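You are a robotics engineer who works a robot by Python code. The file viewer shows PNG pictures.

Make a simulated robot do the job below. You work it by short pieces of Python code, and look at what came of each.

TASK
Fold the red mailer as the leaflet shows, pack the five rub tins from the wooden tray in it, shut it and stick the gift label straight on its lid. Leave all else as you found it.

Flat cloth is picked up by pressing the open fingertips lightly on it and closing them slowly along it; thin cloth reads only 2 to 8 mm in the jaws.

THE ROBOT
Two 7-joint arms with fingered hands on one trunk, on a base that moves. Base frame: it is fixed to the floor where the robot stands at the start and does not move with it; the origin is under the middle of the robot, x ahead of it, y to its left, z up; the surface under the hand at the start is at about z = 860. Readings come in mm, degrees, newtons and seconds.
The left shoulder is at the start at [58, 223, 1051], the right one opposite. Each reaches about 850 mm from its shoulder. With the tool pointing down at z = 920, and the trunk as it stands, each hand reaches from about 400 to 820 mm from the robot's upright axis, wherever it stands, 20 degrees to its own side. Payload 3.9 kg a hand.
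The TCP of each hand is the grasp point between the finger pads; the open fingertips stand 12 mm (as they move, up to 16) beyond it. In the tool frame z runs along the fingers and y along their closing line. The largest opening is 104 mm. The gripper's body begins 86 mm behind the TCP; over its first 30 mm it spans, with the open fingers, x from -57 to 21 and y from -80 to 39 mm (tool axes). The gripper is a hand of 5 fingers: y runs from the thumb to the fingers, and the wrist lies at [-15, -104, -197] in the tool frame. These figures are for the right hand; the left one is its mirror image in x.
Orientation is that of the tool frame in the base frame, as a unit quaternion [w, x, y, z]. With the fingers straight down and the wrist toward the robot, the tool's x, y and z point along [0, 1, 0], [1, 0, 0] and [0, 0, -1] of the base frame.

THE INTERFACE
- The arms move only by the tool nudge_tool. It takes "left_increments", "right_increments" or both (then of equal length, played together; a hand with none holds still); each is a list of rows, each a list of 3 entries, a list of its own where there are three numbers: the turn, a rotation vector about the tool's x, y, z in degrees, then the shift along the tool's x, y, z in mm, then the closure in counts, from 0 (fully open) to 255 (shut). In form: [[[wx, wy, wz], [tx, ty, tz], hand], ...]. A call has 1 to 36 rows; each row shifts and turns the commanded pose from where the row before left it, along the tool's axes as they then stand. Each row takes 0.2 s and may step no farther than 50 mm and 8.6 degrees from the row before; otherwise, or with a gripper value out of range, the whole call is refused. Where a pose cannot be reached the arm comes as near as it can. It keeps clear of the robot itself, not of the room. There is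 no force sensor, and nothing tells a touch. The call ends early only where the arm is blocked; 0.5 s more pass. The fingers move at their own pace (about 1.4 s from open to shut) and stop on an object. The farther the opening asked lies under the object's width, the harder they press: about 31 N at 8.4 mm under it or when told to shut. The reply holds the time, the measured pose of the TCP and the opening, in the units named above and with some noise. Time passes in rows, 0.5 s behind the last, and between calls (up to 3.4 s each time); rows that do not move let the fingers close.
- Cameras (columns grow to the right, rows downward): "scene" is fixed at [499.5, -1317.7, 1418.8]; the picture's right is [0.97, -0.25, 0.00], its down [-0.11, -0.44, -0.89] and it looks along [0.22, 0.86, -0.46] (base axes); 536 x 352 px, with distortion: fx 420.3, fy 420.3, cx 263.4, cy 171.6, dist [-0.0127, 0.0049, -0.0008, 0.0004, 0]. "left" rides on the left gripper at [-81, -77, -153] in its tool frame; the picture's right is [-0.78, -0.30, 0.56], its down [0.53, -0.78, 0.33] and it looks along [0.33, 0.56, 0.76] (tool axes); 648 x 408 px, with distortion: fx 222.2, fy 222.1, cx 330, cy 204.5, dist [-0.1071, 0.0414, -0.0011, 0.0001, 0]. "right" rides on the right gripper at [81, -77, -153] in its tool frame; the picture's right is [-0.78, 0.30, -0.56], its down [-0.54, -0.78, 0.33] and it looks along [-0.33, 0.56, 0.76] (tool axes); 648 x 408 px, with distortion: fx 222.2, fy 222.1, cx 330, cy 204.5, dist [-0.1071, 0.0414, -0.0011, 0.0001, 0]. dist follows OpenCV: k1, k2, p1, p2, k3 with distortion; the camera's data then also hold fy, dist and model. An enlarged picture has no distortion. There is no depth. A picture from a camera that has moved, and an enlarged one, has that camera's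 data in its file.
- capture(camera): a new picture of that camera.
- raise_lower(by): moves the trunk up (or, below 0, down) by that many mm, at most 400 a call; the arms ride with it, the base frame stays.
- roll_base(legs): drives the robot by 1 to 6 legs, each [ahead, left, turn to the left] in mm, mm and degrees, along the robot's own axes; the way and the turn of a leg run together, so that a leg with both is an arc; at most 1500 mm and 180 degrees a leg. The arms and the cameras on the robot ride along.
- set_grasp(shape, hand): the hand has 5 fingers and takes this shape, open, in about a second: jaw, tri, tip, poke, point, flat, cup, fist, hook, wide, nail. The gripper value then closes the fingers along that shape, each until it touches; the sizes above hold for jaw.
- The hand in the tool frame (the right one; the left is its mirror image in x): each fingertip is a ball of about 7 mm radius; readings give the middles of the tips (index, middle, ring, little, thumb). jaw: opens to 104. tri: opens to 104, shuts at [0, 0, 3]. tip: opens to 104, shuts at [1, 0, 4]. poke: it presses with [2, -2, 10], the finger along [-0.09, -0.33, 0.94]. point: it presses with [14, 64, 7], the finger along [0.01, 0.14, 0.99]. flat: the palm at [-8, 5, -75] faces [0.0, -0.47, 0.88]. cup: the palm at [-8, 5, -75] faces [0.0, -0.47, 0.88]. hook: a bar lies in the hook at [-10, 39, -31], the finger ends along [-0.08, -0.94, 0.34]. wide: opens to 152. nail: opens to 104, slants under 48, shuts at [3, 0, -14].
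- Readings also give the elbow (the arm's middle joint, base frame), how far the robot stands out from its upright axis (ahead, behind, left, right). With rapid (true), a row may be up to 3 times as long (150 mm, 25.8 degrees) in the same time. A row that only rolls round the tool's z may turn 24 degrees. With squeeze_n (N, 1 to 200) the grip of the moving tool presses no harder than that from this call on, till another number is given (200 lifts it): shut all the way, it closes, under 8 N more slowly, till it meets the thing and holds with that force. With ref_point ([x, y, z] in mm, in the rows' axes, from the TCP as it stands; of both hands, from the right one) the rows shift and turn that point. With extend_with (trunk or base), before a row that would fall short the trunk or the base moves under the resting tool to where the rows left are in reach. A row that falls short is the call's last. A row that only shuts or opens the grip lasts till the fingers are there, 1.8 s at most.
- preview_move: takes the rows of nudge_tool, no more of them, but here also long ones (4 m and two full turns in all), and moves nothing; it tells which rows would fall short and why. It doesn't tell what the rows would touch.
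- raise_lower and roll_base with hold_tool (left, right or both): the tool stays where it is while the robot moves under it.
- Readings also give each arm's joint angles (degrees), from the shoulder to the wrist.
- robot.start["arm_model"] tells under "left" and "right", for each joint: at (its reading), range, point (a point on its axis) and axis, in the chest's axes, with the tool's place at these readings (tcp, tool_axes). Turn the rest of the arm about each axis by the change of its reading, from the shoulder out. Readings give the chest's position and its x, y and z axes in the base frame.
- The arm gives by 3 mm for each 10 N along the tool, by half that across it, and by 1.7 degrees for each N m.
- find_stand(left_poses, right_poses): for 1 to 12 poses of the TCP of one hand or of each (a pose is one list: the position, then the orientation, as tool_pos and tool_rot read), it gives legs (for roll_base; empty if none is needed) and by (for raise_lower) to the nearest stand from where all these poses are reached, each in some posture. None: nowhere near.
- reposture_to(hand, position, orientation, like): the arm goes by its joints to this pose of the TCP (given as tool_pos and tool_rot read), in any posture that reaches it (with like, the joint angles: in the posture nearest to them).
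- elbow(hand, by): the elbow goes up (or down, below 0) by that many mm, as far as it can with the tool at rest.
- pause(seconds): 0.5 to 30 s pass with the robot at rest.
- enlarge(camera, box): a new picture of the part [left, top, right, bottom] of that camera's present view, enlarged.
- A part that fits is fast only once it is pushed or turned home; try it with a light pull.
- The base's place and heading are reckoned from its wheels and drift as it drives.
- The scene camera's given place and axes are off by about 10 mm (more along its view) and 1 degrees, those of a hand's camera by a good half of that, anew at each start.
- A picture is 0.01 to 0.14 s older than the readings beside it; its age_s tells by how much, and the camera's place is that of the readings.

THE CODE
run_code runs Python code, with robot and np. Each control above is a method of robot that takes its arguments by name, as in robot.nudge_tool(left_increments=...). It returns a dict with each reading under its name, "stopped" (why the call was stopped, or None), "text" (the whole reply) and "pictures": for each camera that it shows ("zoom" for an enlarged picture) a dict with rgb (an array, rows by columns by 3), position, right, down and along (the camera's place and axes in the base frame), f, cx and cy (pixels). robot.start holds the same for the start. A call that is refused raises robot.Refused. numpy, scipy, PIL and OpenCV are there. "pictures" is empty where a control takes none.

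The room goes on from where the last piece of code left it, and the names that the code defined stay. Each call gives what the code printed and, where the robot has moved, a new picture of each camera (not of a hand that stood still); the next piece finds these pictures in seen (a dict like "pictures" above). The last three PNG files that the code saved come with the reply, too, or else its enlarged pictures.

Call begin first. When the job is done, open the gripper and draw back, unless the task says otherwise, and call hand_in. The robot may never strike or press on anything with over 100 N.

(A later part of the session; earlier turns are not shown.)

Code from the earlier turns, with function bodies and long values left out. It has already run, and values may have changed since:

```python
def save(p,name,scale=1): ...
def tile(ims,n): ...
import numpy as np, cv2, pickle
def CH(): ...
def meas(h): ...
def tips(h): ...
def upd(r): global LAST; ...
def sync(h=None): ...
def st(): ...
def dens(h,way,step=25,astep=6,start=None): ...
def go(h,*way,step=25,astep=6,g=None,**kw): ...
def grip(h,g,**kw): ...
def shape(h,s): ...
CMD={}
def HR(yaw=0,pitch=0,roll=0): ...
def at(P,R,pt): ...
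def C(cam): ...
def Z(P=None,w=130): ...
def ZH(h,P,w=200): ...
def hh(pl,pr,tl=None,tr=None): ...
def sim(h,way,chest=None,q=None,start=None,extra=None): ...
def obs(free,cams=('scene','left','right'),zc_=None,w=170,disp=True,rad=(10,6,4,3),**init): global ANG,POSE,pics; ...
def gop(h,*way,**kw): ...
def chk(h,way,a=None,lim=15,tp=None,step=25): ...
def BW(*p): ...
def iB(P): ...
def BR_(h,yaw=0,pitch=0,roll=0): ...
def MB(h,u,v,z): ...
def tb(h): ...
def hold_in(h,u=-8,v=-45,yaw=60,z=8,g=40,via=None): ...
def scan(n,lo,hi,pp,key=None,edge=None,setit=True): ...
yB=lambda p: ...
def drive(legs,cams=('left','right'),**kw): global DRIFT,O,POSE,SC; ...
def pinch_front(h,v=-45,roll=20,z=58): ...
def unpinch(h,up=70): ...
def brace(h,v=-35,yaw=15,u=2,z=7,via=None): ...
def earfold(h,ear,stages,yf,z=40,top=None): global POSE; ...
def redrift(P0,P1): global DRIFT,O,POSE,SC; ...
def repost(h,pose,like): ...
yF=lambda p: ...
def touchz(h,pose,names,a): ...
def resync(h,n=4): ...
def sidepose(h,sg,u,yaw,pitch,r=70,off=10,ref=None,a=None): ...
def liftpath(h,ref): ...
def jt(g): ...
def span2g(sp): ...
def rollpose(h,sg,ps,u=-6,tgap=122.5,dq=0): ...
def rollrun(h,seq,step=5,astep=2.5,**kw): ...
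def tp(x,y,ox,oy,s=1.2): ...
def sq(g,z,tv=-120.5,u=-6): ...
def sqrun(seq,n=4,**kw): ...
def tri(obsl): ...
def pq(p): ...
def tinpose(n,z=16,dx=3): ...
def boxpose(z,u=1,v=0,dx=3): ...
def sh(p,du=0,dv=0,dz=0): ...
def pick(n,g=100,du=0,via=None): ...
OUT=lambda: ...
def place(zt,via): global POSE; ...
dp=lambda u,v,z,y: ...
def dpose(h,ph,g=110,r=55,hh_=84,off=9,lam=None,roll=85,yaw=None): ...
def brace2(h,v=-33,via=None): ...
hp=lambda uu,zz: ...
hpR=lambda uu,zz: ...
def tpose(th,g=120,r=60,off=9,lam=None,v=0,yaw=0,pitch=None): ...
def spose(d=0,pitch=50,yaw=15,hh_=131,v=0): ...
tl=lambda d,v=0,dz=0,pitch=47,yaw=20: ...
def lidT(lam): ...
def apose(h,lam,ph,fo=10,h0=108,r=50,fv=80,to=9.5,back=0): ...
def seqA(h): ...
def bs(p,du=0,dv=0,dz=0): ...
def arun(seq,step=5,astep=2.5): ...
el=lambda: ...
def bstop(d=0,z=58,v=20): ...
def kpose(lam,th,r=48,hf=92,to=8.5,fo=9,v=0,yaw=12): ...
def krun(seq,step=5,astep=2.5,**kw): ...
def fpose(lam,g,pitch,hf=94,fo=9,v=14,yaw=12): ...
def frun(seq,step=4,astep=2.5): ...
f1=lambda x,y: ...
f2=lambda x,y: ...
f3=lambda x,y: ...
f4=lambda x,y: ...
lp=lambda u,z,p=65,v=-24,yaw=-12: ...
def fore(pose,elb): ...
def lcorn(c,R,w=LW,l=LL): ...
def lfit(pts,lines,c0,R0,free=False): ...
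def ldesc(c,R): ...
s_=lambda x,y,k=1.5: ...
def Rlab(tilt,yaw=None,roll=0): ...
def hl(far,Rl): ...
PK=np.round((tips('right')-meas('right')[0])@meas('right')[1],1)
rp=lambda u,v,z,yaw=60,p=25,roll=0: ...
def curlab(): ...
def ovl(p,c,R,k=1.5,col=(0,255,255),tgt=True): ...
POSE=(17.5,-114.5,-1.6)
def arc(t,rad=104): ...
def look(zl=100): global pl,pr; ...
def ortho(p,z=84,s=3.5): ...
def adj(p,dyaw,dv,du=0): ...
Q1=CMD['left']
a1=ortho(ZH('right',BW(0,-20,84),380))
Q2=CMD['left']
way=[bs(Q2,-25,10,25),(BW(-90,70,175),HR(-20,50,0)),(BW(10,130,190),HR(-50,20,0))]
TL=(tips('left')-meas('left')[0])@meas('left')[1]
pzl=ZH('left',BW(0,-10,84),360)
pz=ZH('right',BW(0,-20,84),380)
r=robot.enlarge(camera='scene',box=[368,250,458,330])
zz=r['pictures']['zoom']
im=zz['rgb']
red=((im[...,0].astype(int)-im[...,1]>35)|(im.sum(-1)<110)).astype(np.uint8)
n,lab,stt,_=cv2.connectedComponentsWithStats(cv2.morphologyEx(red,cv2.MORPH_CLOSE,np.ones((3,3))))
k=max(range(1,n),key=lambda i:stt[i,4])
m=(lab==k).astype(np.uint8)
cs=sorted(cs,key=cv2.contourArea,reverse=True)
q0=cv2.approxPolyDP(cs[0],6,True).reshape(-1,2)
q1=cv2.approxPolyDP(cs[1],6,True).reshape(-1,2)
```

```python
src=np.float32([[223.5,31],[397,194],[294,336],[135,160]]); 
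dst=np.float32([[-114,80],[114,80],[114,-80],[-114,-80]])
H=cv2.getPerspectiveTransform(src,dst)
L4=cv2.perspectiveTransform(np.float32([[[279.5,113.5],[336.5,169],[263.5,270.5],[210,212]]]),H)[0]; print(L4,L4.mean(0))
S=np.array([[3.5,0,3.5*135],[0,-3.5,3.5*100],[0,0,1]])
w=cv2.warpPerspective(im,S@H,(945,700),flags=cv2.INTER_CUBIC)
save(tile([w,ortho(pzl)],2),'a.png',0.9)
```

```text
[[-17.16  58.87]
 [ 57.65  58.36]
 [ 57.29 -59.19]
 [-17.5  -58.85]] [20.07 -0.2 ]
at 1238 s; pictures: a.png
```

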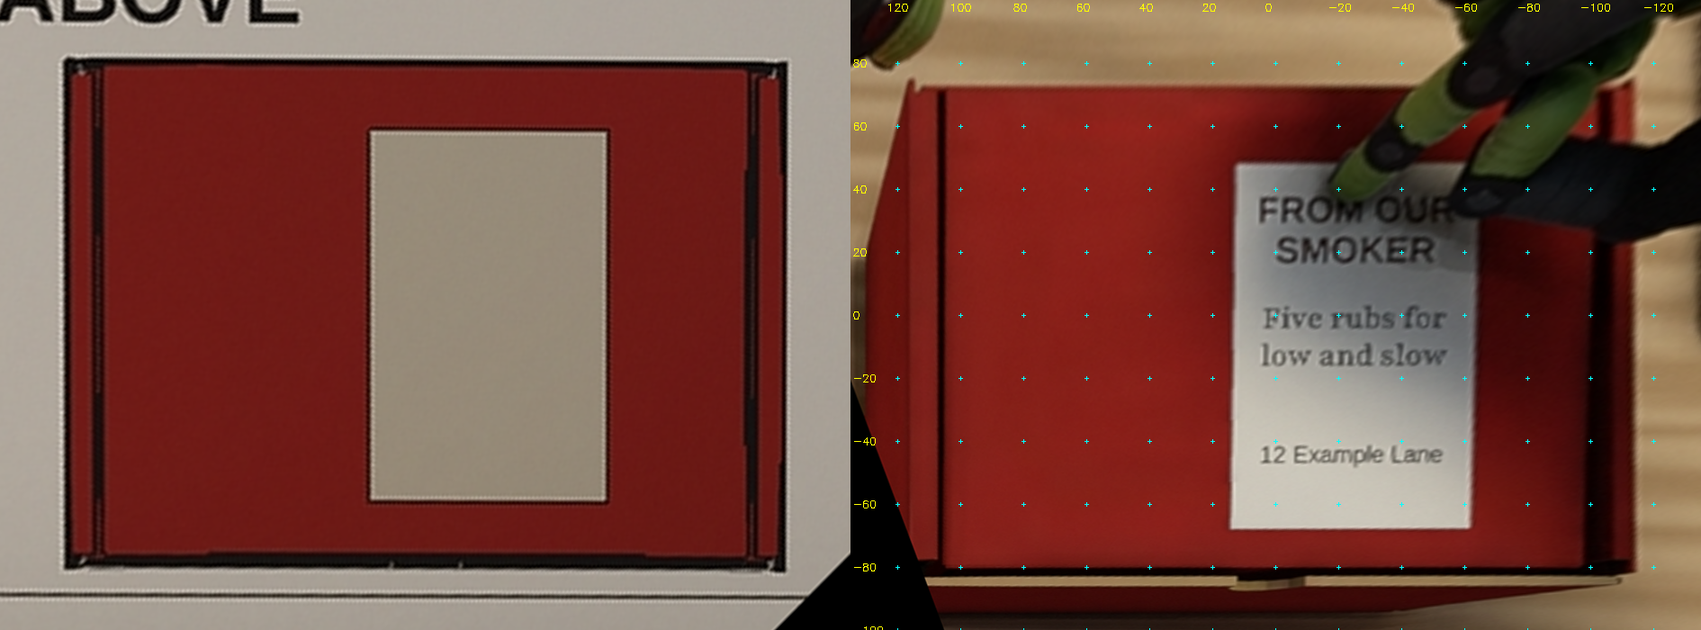

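```python
go('right',rp(43,-21,91.5,62,30),step=1); tb('right')
a0=ortho(ZH('left',BW(0,-10,84),360))
go('right',rp(47,-15,91.5,62,30),step=1); tb('right')
pzl=ZH('left',BW(0,-10,84),360)
save(tile([a0,ortho(pzl)],2),'a.png',0.9)
```

```text
right tips B [[41.0, -23.0, 94.0], [40.0, -47.0, 136.0], [52.0, -61.0, 142.0], [61.0, -71.0, 146.0], [29.0, -37.0, 132.0]] err [0.1 2.5 3.6] aerr 0.3
right tips B [[41.0, -21.0, 95.0], [43.0, -44.0, 136.0], [55.0, -58.0, 142.0], [63.0, -68.0, 145.0], [32.0, -34.0, 132.0]] err [-1.6 -0.5  3.1] aerr 0.3
at 1241 s; pictures: scene, right, a.png
```

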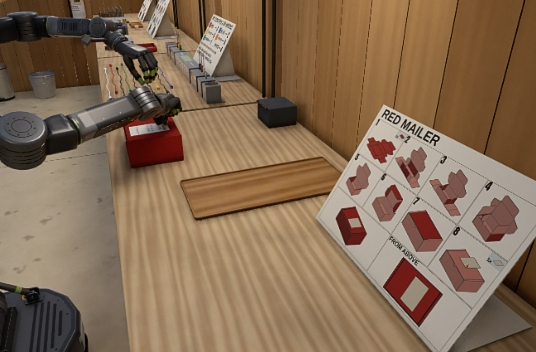

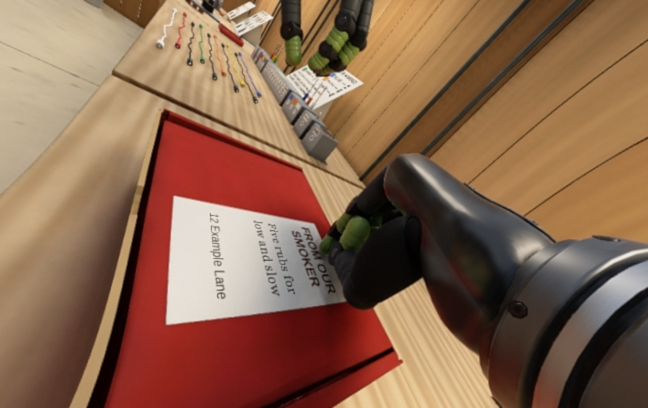

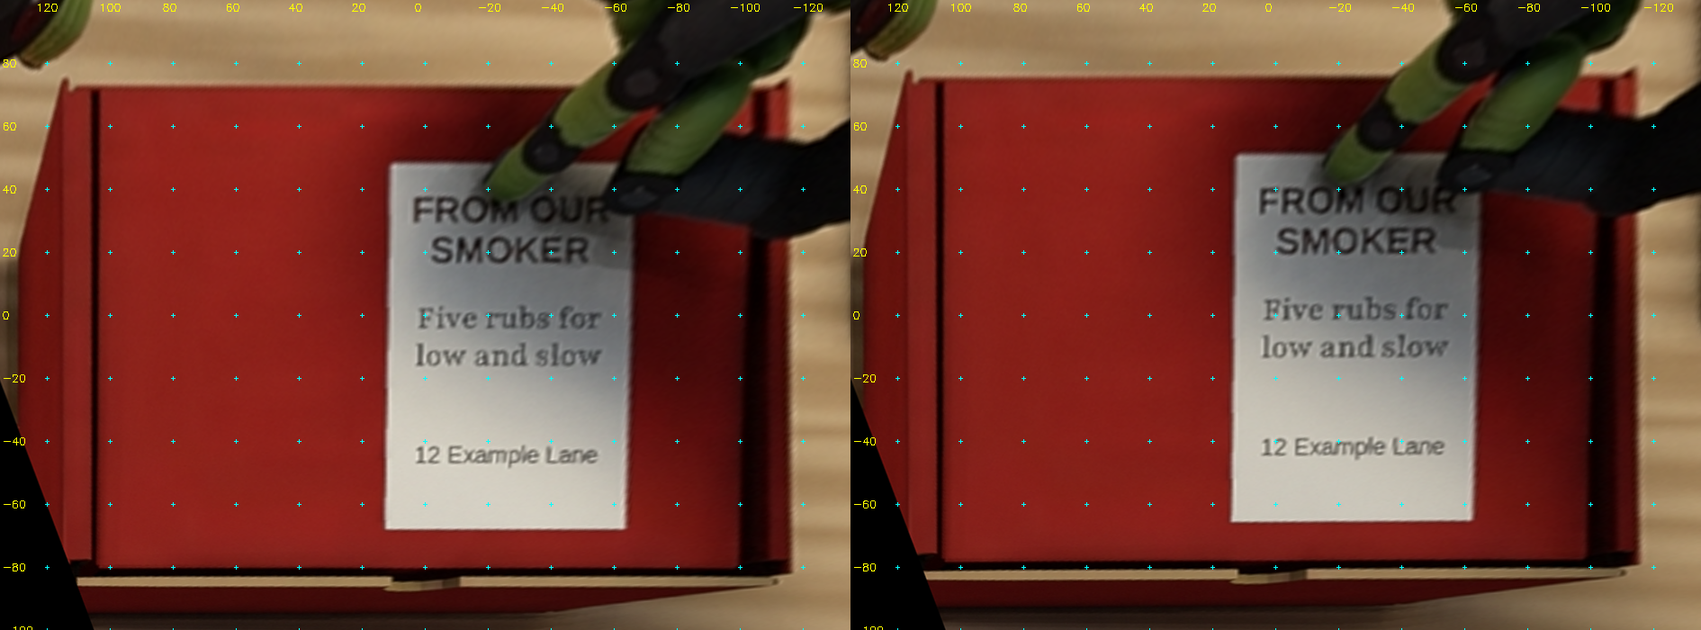

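```python
shape('left','poke'); grip('left',255,squeeze_n=200)
PKL=np.round((tips('left')-meas('left')[0])@meas('left')[1],1); print(PKL)
obs(list('uvy'),('left','right'),disp=False); Pn=POSE[:3]; print(np.round(Pn,1)); POSE=(17.5,-114.5,-1.6)
lq=lambda u,v,z,yaw=55,p=28: at(BW(u,v,z),BR_('left',yaw,p,0),PKL[0])
print(hh(lq(60,80,92),CMD['right'],PKL,PK))
sim('left',[lq(60,80,130),lq(60,80,92)])
gop('left',lq(60,80,130),lq(60,80,100),step=12)
for z in (94,91,89):
    go('left',lq(60,80,z),step=2); tb('left')
tb('right')
a0=ortho(ZH('left',BW(0,-10,84),360)); save(a0,'a.png',1)
```

```text
[[ -2.1   1.1   3. ]
 [  9.4  -3.6 -46.9]
 [ 24.6  -7.  -54.9]
 [ 38.2  -9.2 -61.3]
 [ -5.4  -3.  -40.7]]
fit {'u': '15.2(0.2)', 'v': '-111.8(0.2)', 'y': '-1.4(0.1)'} n 279 med 0.94
[  15.2 -111.8   -1.4]
(54, 'index1', 'index1')
[ 76  31 -76  62 120 -35 -51] e 0.0 wd 560 elb [-280  264  266] 
[ 72  30 -74  60 121 -35 -56] e 0.0 wd 567 elb [-283  257  244] 
left tips B [[60.0, 81.0, 97.0], [54.0, 110.0, 138.0], [62.0, 125.0, 144.0], [70.0, 136.0, 148.0], [43.0, 99.0, 133.0]] err [0.1 1.  2.6] aerr 0.2
left tips B [[60.0, 81.0, 93.0], [53.0, 111.0, 135.0], [61.0, 125.0, 141.0], [69.0, 137.0, 145.0], [42.0, 100.0, 130.0]] err [-0.9  1.9  2.4] aerr 0.2
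left tips B [[60.0, 80.0, 92.0], [53.0, 109.0, 134.0], [62.0, 124.0, 140.0], [70.0, 135.0, 144.0], [43.0, 98.0, 129.0]] err [-0.2 -0.1  3.5] aerr 0.4
right tips B [[43.0, -20.0, 94.0], [44.0, -44.0, 136.0], [56.0, -58.0, 142.0], [64.0, -67.0, 146.0], [33.0, -34.0, 132.0]] err [-0.1  0.   3.4] aerr 0.2
at 1249 s; pictures: scene, left, a.png
```

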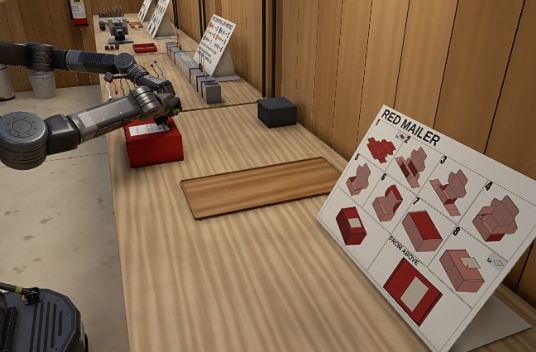

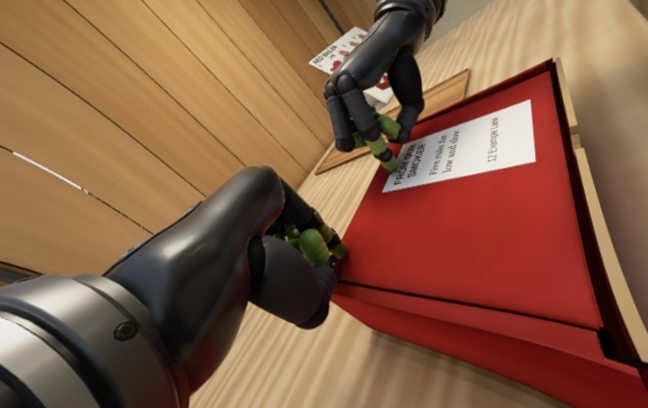

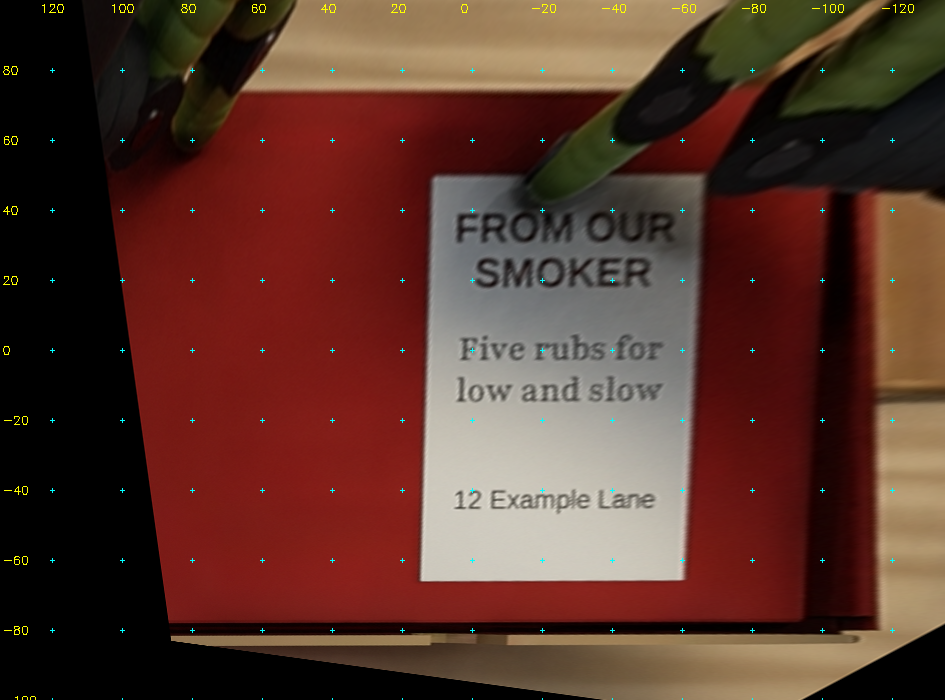

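```python
go('left',lq(60,80,86.5),step=1.5); tb('left')
a0=ortho(ZH('left',BW(0,-10,84),360))
go('right',rp(51,-9,91.5,62,30),step=1); tb('right'); tb('left')
save(tile([a0,ortho(ZH('left',BW(0,-10,84),360))],2),'a.png',0.9)
```

```text
left tips B [[59.0, 80.0, 92.0], [53.0, 110.0, 134.0], [61.0, 124.0, 139.0], [70.0, 136.0, 144.0], [43.0, 98.0, 129.0]] err [-0.5  0.4  5.7] aerr 0.6
right tips B [[45.0, -15.0, 93.0], [47.0, -37.0, 135.0], [59.0, -52.0, 141.0], [67.0, -61.0, 145.0], [36.0, -28.0, 131.0]] err [-1.1  0.3  2.7] aerr 0.2
left tips B [[60.0, 81.0, 91.0], [53.0, 109.0, 133.0], [62.0, 124.0, 139.0], [70.0, 136.0, 143.0], [43.0, 98.0, 128.0]] err [ 0.2 -0.2  5.3] aerr 0.7
at 1252 s; pictures: scene, right, a.png
```

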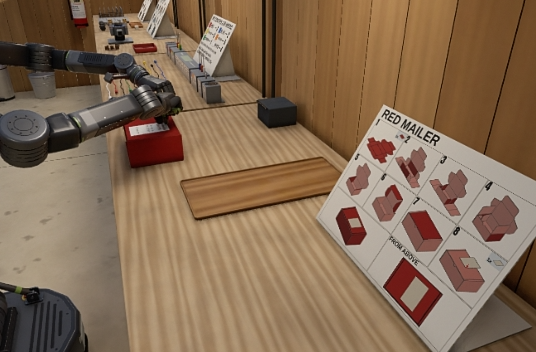

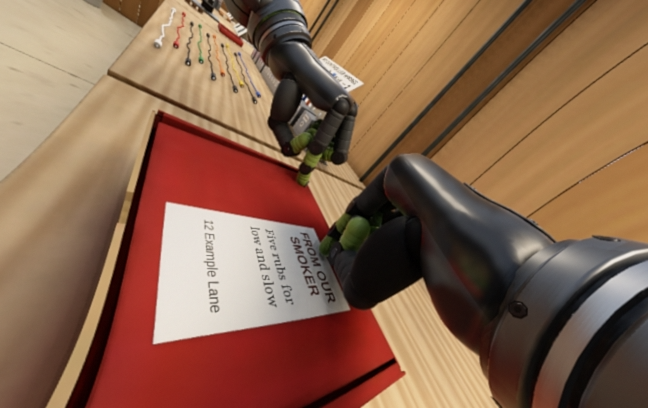

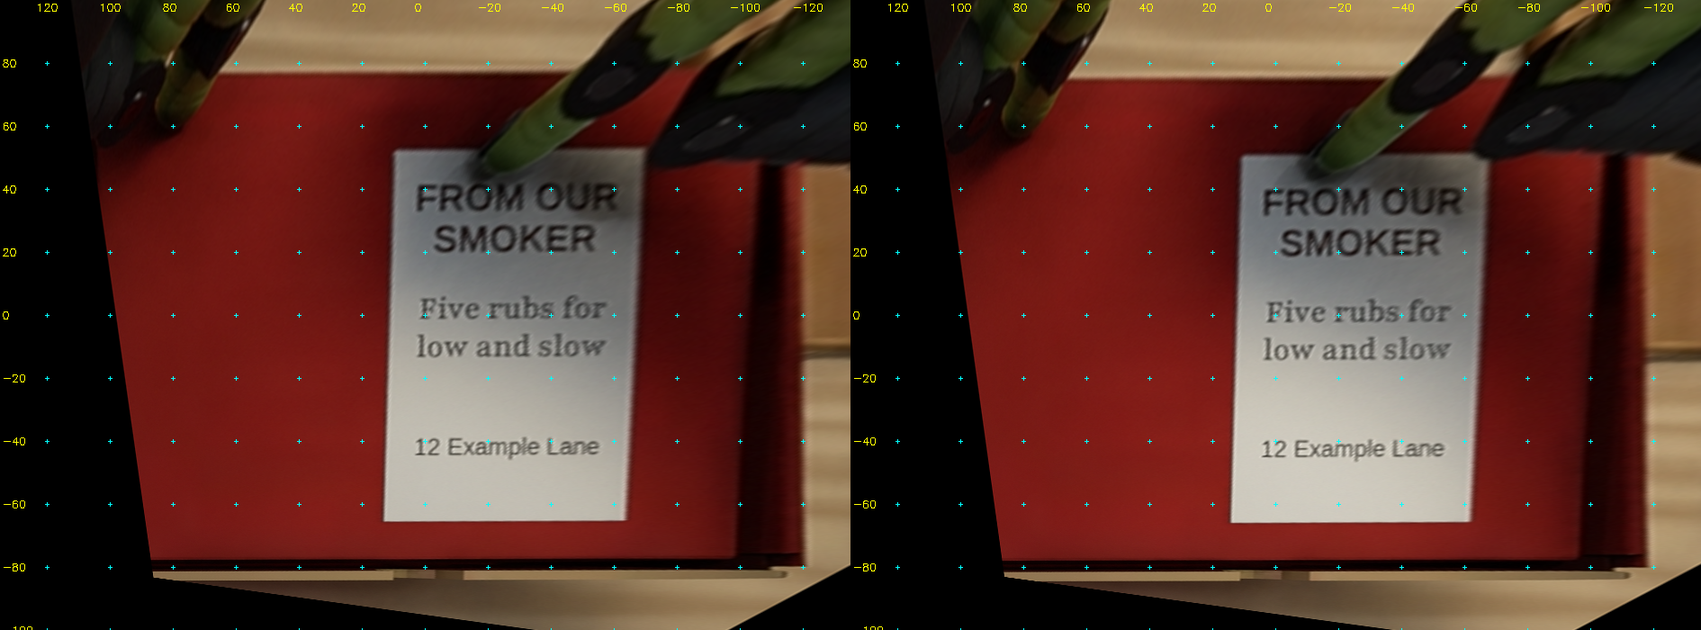

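```python
go('right',rp(51,-9,102,62,30),step=3)
def press(u,v,dz=4.5):
    z0=93-(45-u)*0.02
    go('right',rp(u,v,z0+8,62,30),step=12)
    go('right',rp(u,v,z0,62,30),rp(u,v,z0-dz,62,30),rp(u,v,z0-dz,62,30),step=2.5)
    t=iB(tips('right'))[0]; e=meas('right')[0][2]-CMD['right'][0][2]
    print((u,v),'tip',np.round(t,1),'err %.1f'%e,'sunk %.1f'%(z0-t[2]))
    go('right',rp(u,v,z0+8,62,30),step=5)
    return z0-t[2]
for u in (20,-7,-32):
    if press(u,-26)>3.5: break
save(ortho(ZH('left',BW(0,-10,84),360)),'a.png',1)
```

```text
(20, -26) tip [ 19.9 -24.3  92. ] err 4.1 sunk 0.5
(-7, -26) tip [ -4.4 -23.5  91. ] err 3.7 sunk 0.9
(-32, -26) tip [-30.4 -22.6  90.4] err 3.6 sunk 1.0
at 1265 s; pictures: scene, right, a.png
```

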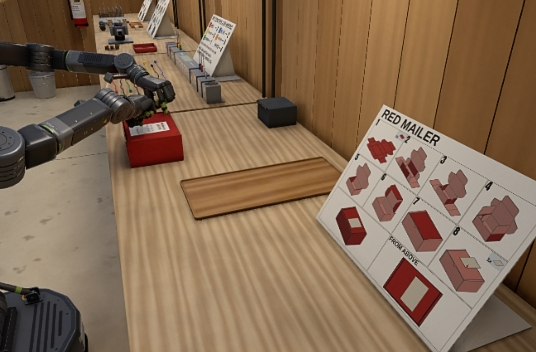

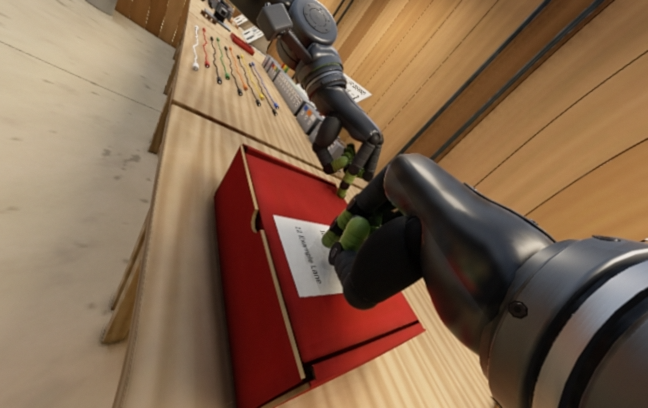

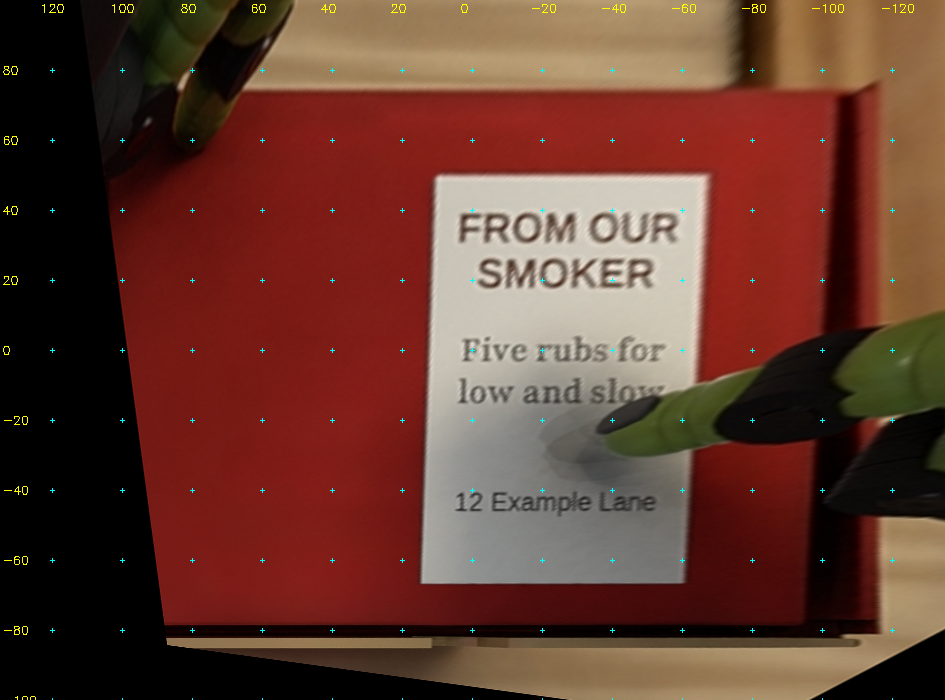

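```python
for u,v in [(-55,-27),(-55,-54),(-24,-54),(8,-54),(38,-54),(38,-28),(38,-3),(8,-3),(-24,-3),(-55,-3),(-9,-28)]:
    if press(u,v,6.5)>4.5: break
tb('left')
save(ortho(ZH('left',BW(0,-10,84),360)),'a.png',1)
```

```text
(-55, -27) tip [-52.1 -22.7  90. ] err 5.0 sunk 1.0
(-55, -54) tip [-52.4 -52.3  89.2] err 4.7 sunk 1.8
(-24, -54) tip [-23.7 -53.7  90.4] err 5.3 sunk 1.3
(8, -54) tip [  8.8 -51.7  91.7] err 6.0 sunk 0.5
(38, -54) tip [ 38.2 -52.1  92.1] err 5.7 sunk 0.8
(38, -28) tip [ 37.7 -25.8  92. ] err 5.6 sunk 0.9
(38, -3) tip [38.6 -2.6 92.8] err 5.7 sunk 0.1
(8, -3) tip [ 9.4 -3.6 91.7] err 5.7 sunk 0.6
(-24, -3) tip [-21.4  -3.4  91. ] err 5.7 sunk 0.7
(-55, -3) tip [-54.1  -3.5  89.1] err 4.4 sunk 1.9
(-9, -28) tip [ -7.1 -28.2  91.9] err 6.3 sunk 0.1
left tips B [[62.0, 78.0, 92.0], [54.0, 110.0, 133.0], [62.0, 124.0, 139.0], [70.0, 136.0, 143.0], [44.0, 98.0, 128.0]] err [0.4 0.1 5.2] aerr 0.7
at 1308 s; pictures: scene, right, a.png
```

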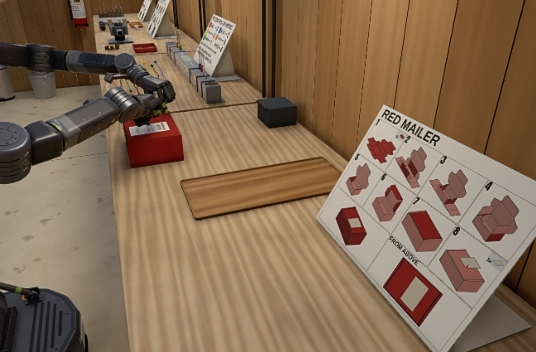

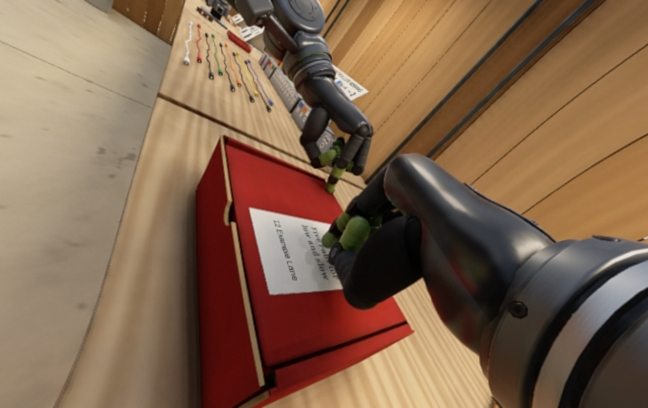

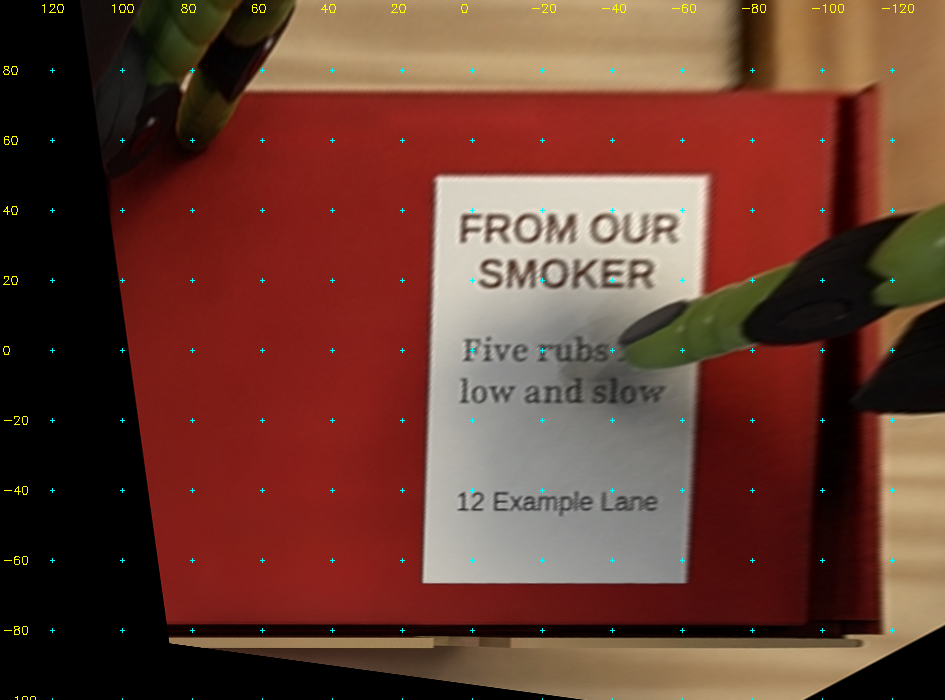

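```python
go('right',rp(-9,-28,130,62,30),step=8)
go('left',lq(60,80,100),lq(60,80,135),step=5)
gop('right',(BW(10,-170,210),BR_('right',50,15,0)),step=20)
gop('left',(BW(20,165,210),BR_('left',50,15,0)),step=20)
shape('right','jaw'); shape('left','jaw')
upd(robot.pause(seconds=8)); st(); el()
pzl=ZH('left',BW(0,0,70),380); pzr=ZH('right',BW(0,0,70),380); ps=Z(BW(0,0,50),110)
save(tile([ortho(pzl),ortho(pzr)],2),'a.png',0.9)
save(tile([pzl['rgb'],pzr['rgb']],2),'b.png',1.3); save(ps['rgb'],'c.png',1.6)
```

```text
left pos [ 481.1  143.9 1069.4] err [-1.12  0.45  1.4 ] aerr 0.2 w 98.3 jaw q [94, 44, -88, 75, 112, -46, -28]
right pos [ 500.2 -191.  1071.6] err [-0.96  0.16  3.6 ] aerr 0.3 w 94.8 jaw q [83, 45, -68, 81, 96, -54, -18]
elbows [-310.  322.  352.] [-327. -554.  307.]
at 1327 s; pictures: scene, right, left, a.png, b.png, c.png
```

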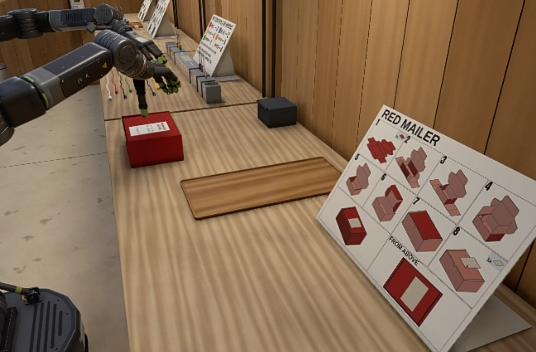

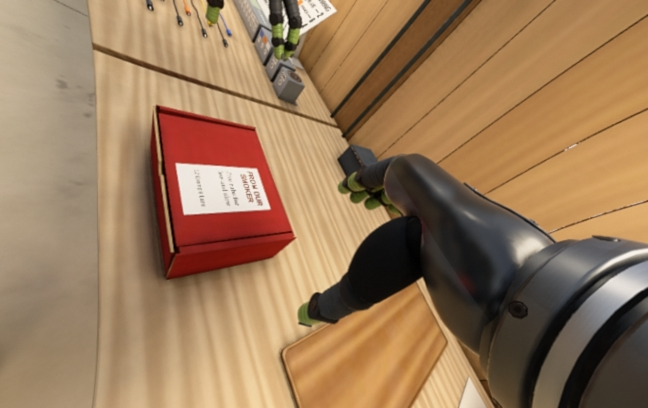

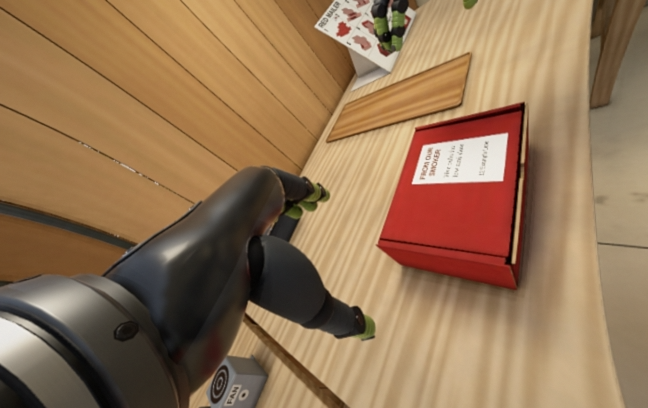

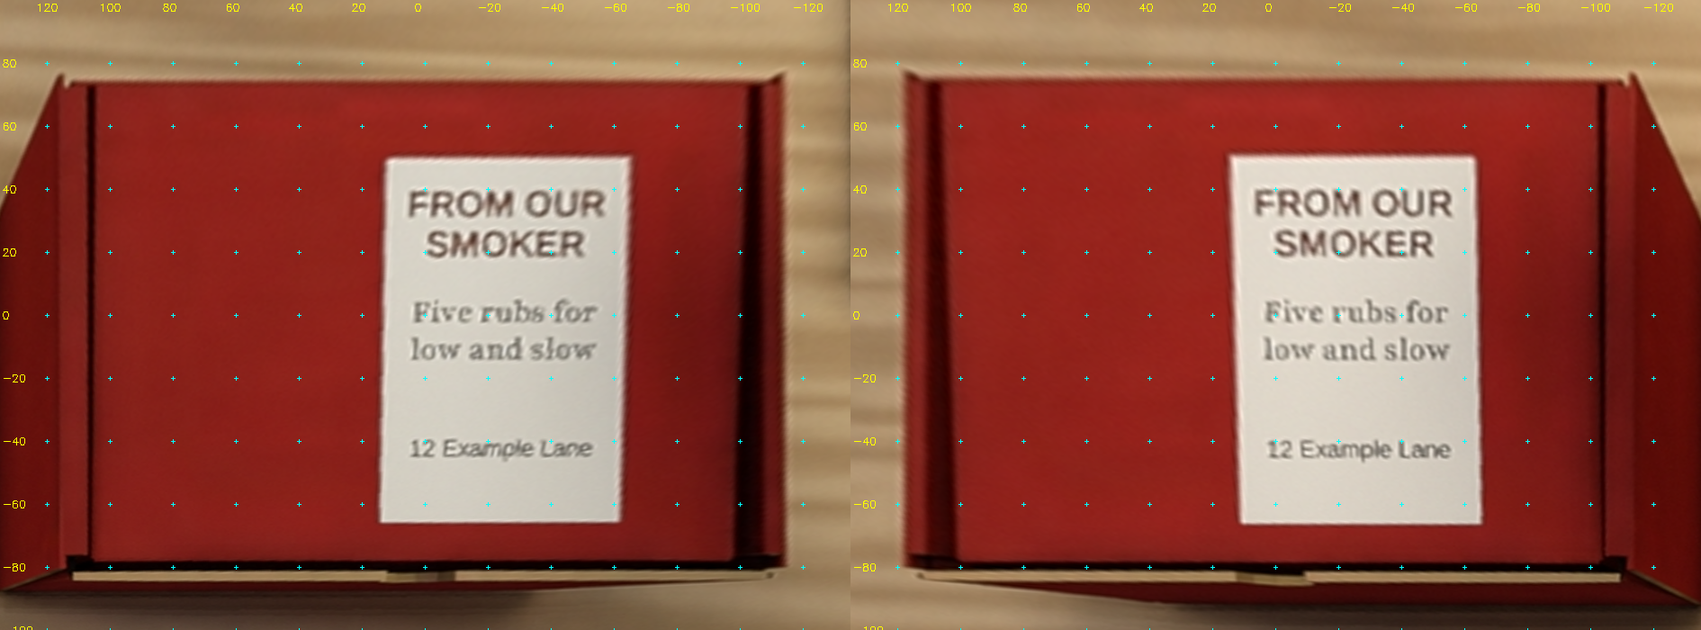

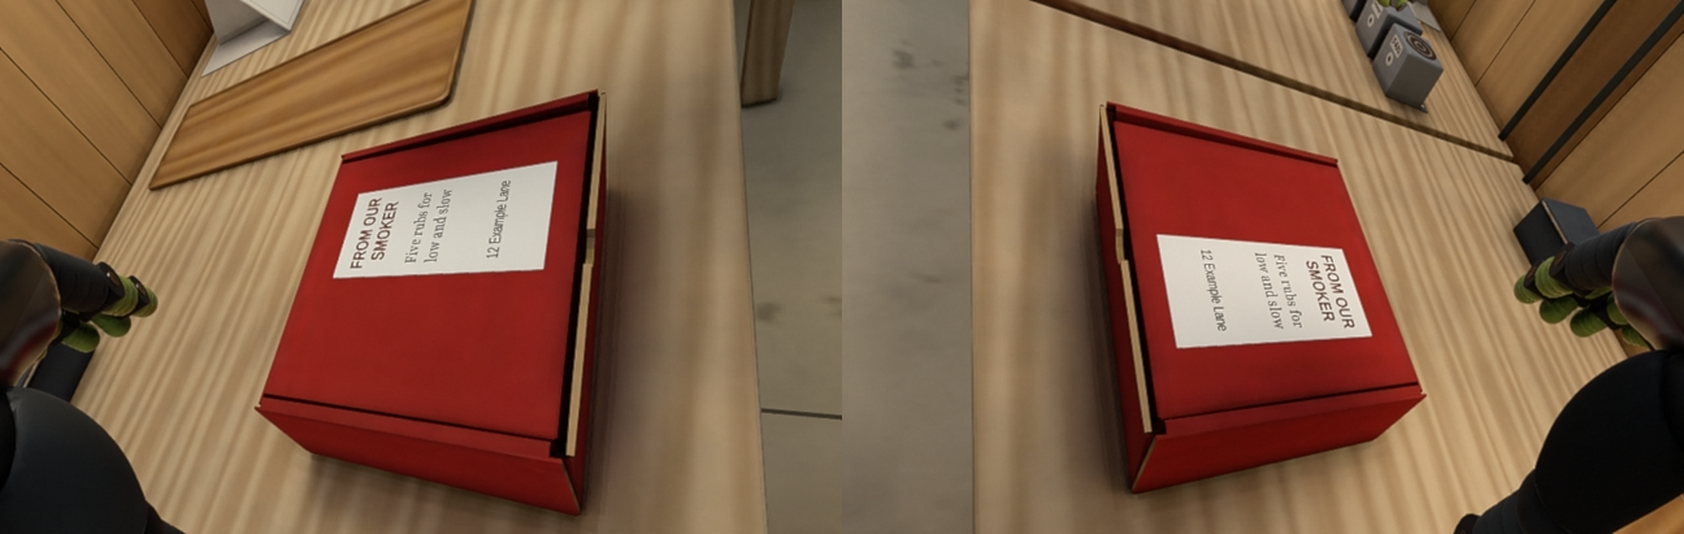

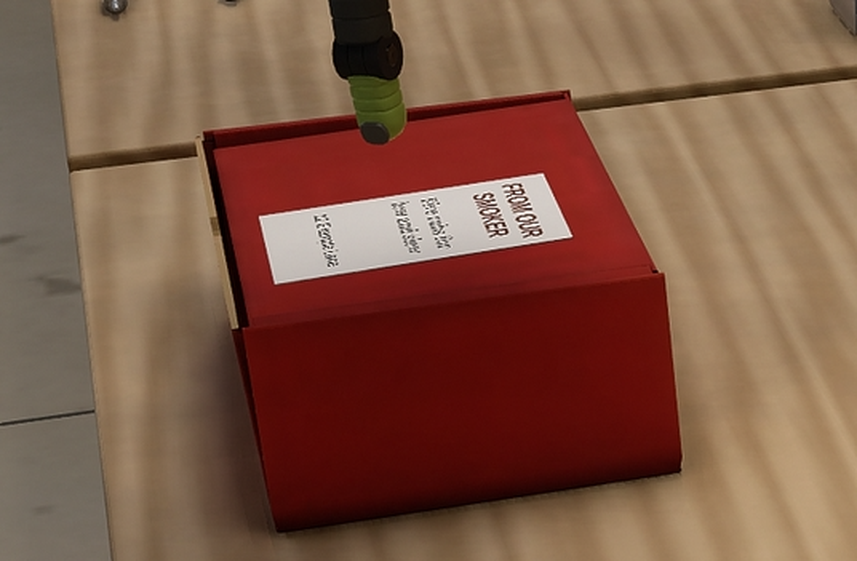

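```python
grip('left',0); grip('right',0)
r=upd(robot.roll_base(legs=[[-220,0,0]])); print(r['stopped']); sync()
upd(robot.pause(seconds=5)); st()
s0=robot.start['pictures']['scene']['rgb']; s1=C('scene')['rgb']
save(tile([s0,s1],2),'a.png',1.7)
save(tile([s0[20:150,90:320],s1[20:150,90:320]],2),'b.png',3.8)
```

```text
None
left pos [ 262.4  120.  1069.3] err [ 0.4 -0.2  1.7] aerr 0.0 w 98.3 jaw q [94, 44, -88, 75, 112, -46, -28]
right pos [ 279.  -216.  1070.7] err [-0.6 -0.7 -0.4] aerr 0.0 w 94.8 jaw q [83, 45, -68, 81, 96, -54, -18]
at 1337 s; pictures: scene, right, left, a.png, b.png
```

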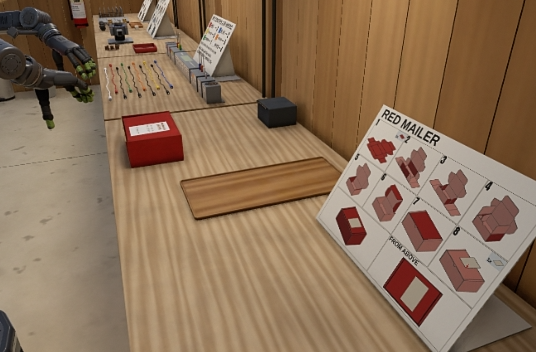

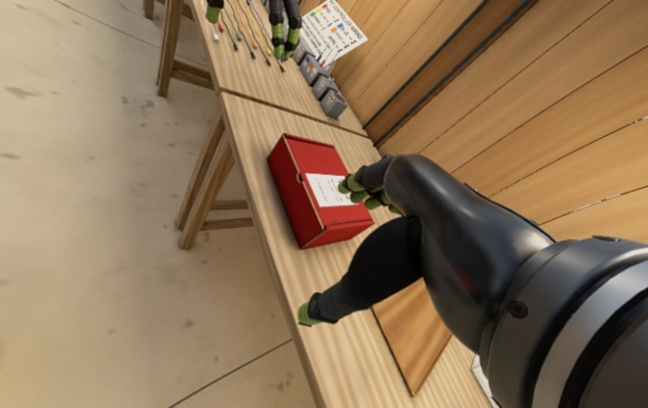

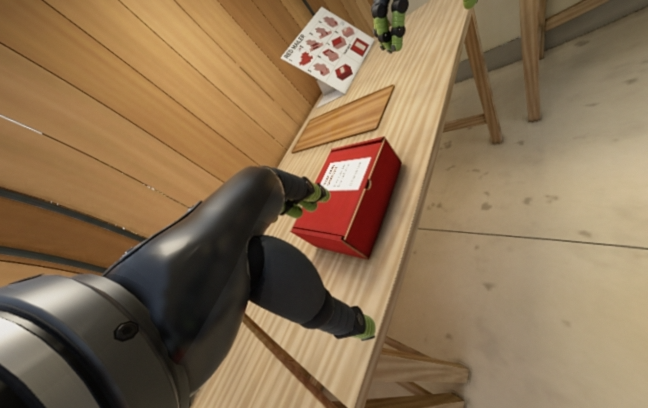

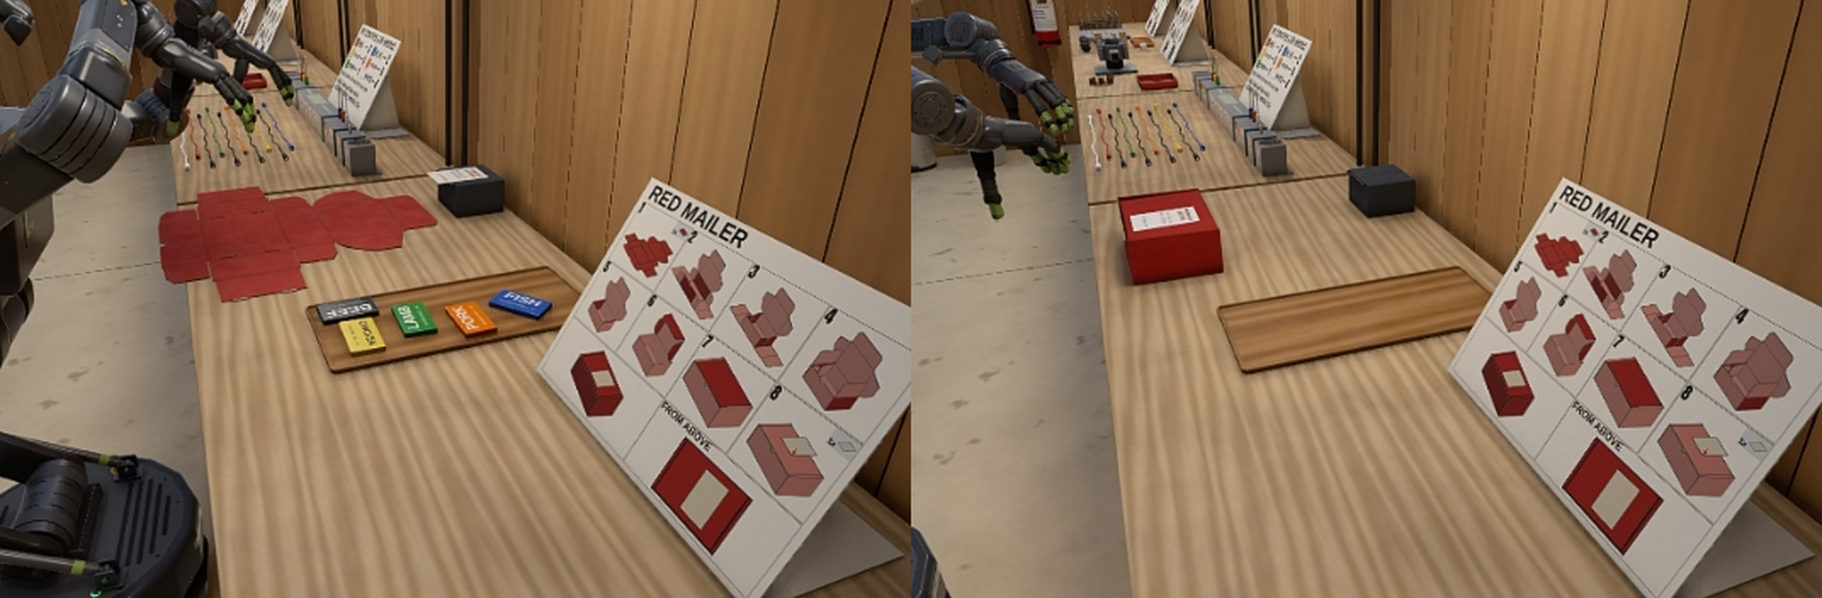

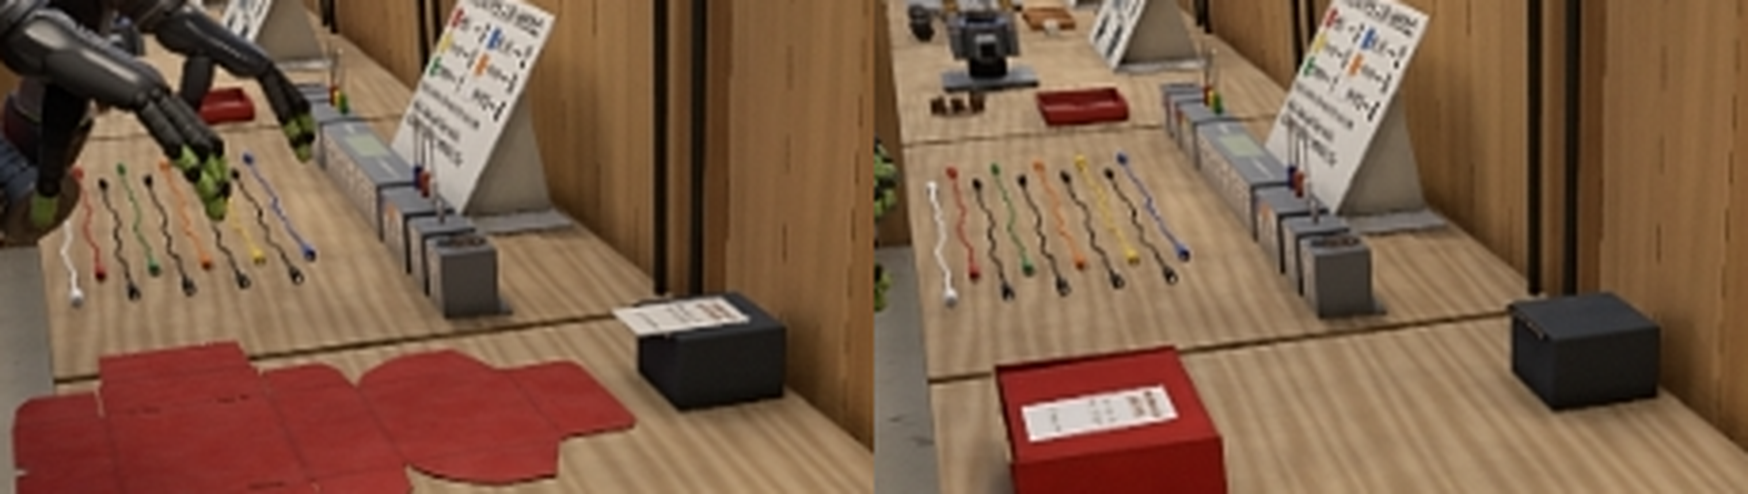

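Request:
hand_in()

```text
Handed in.
```

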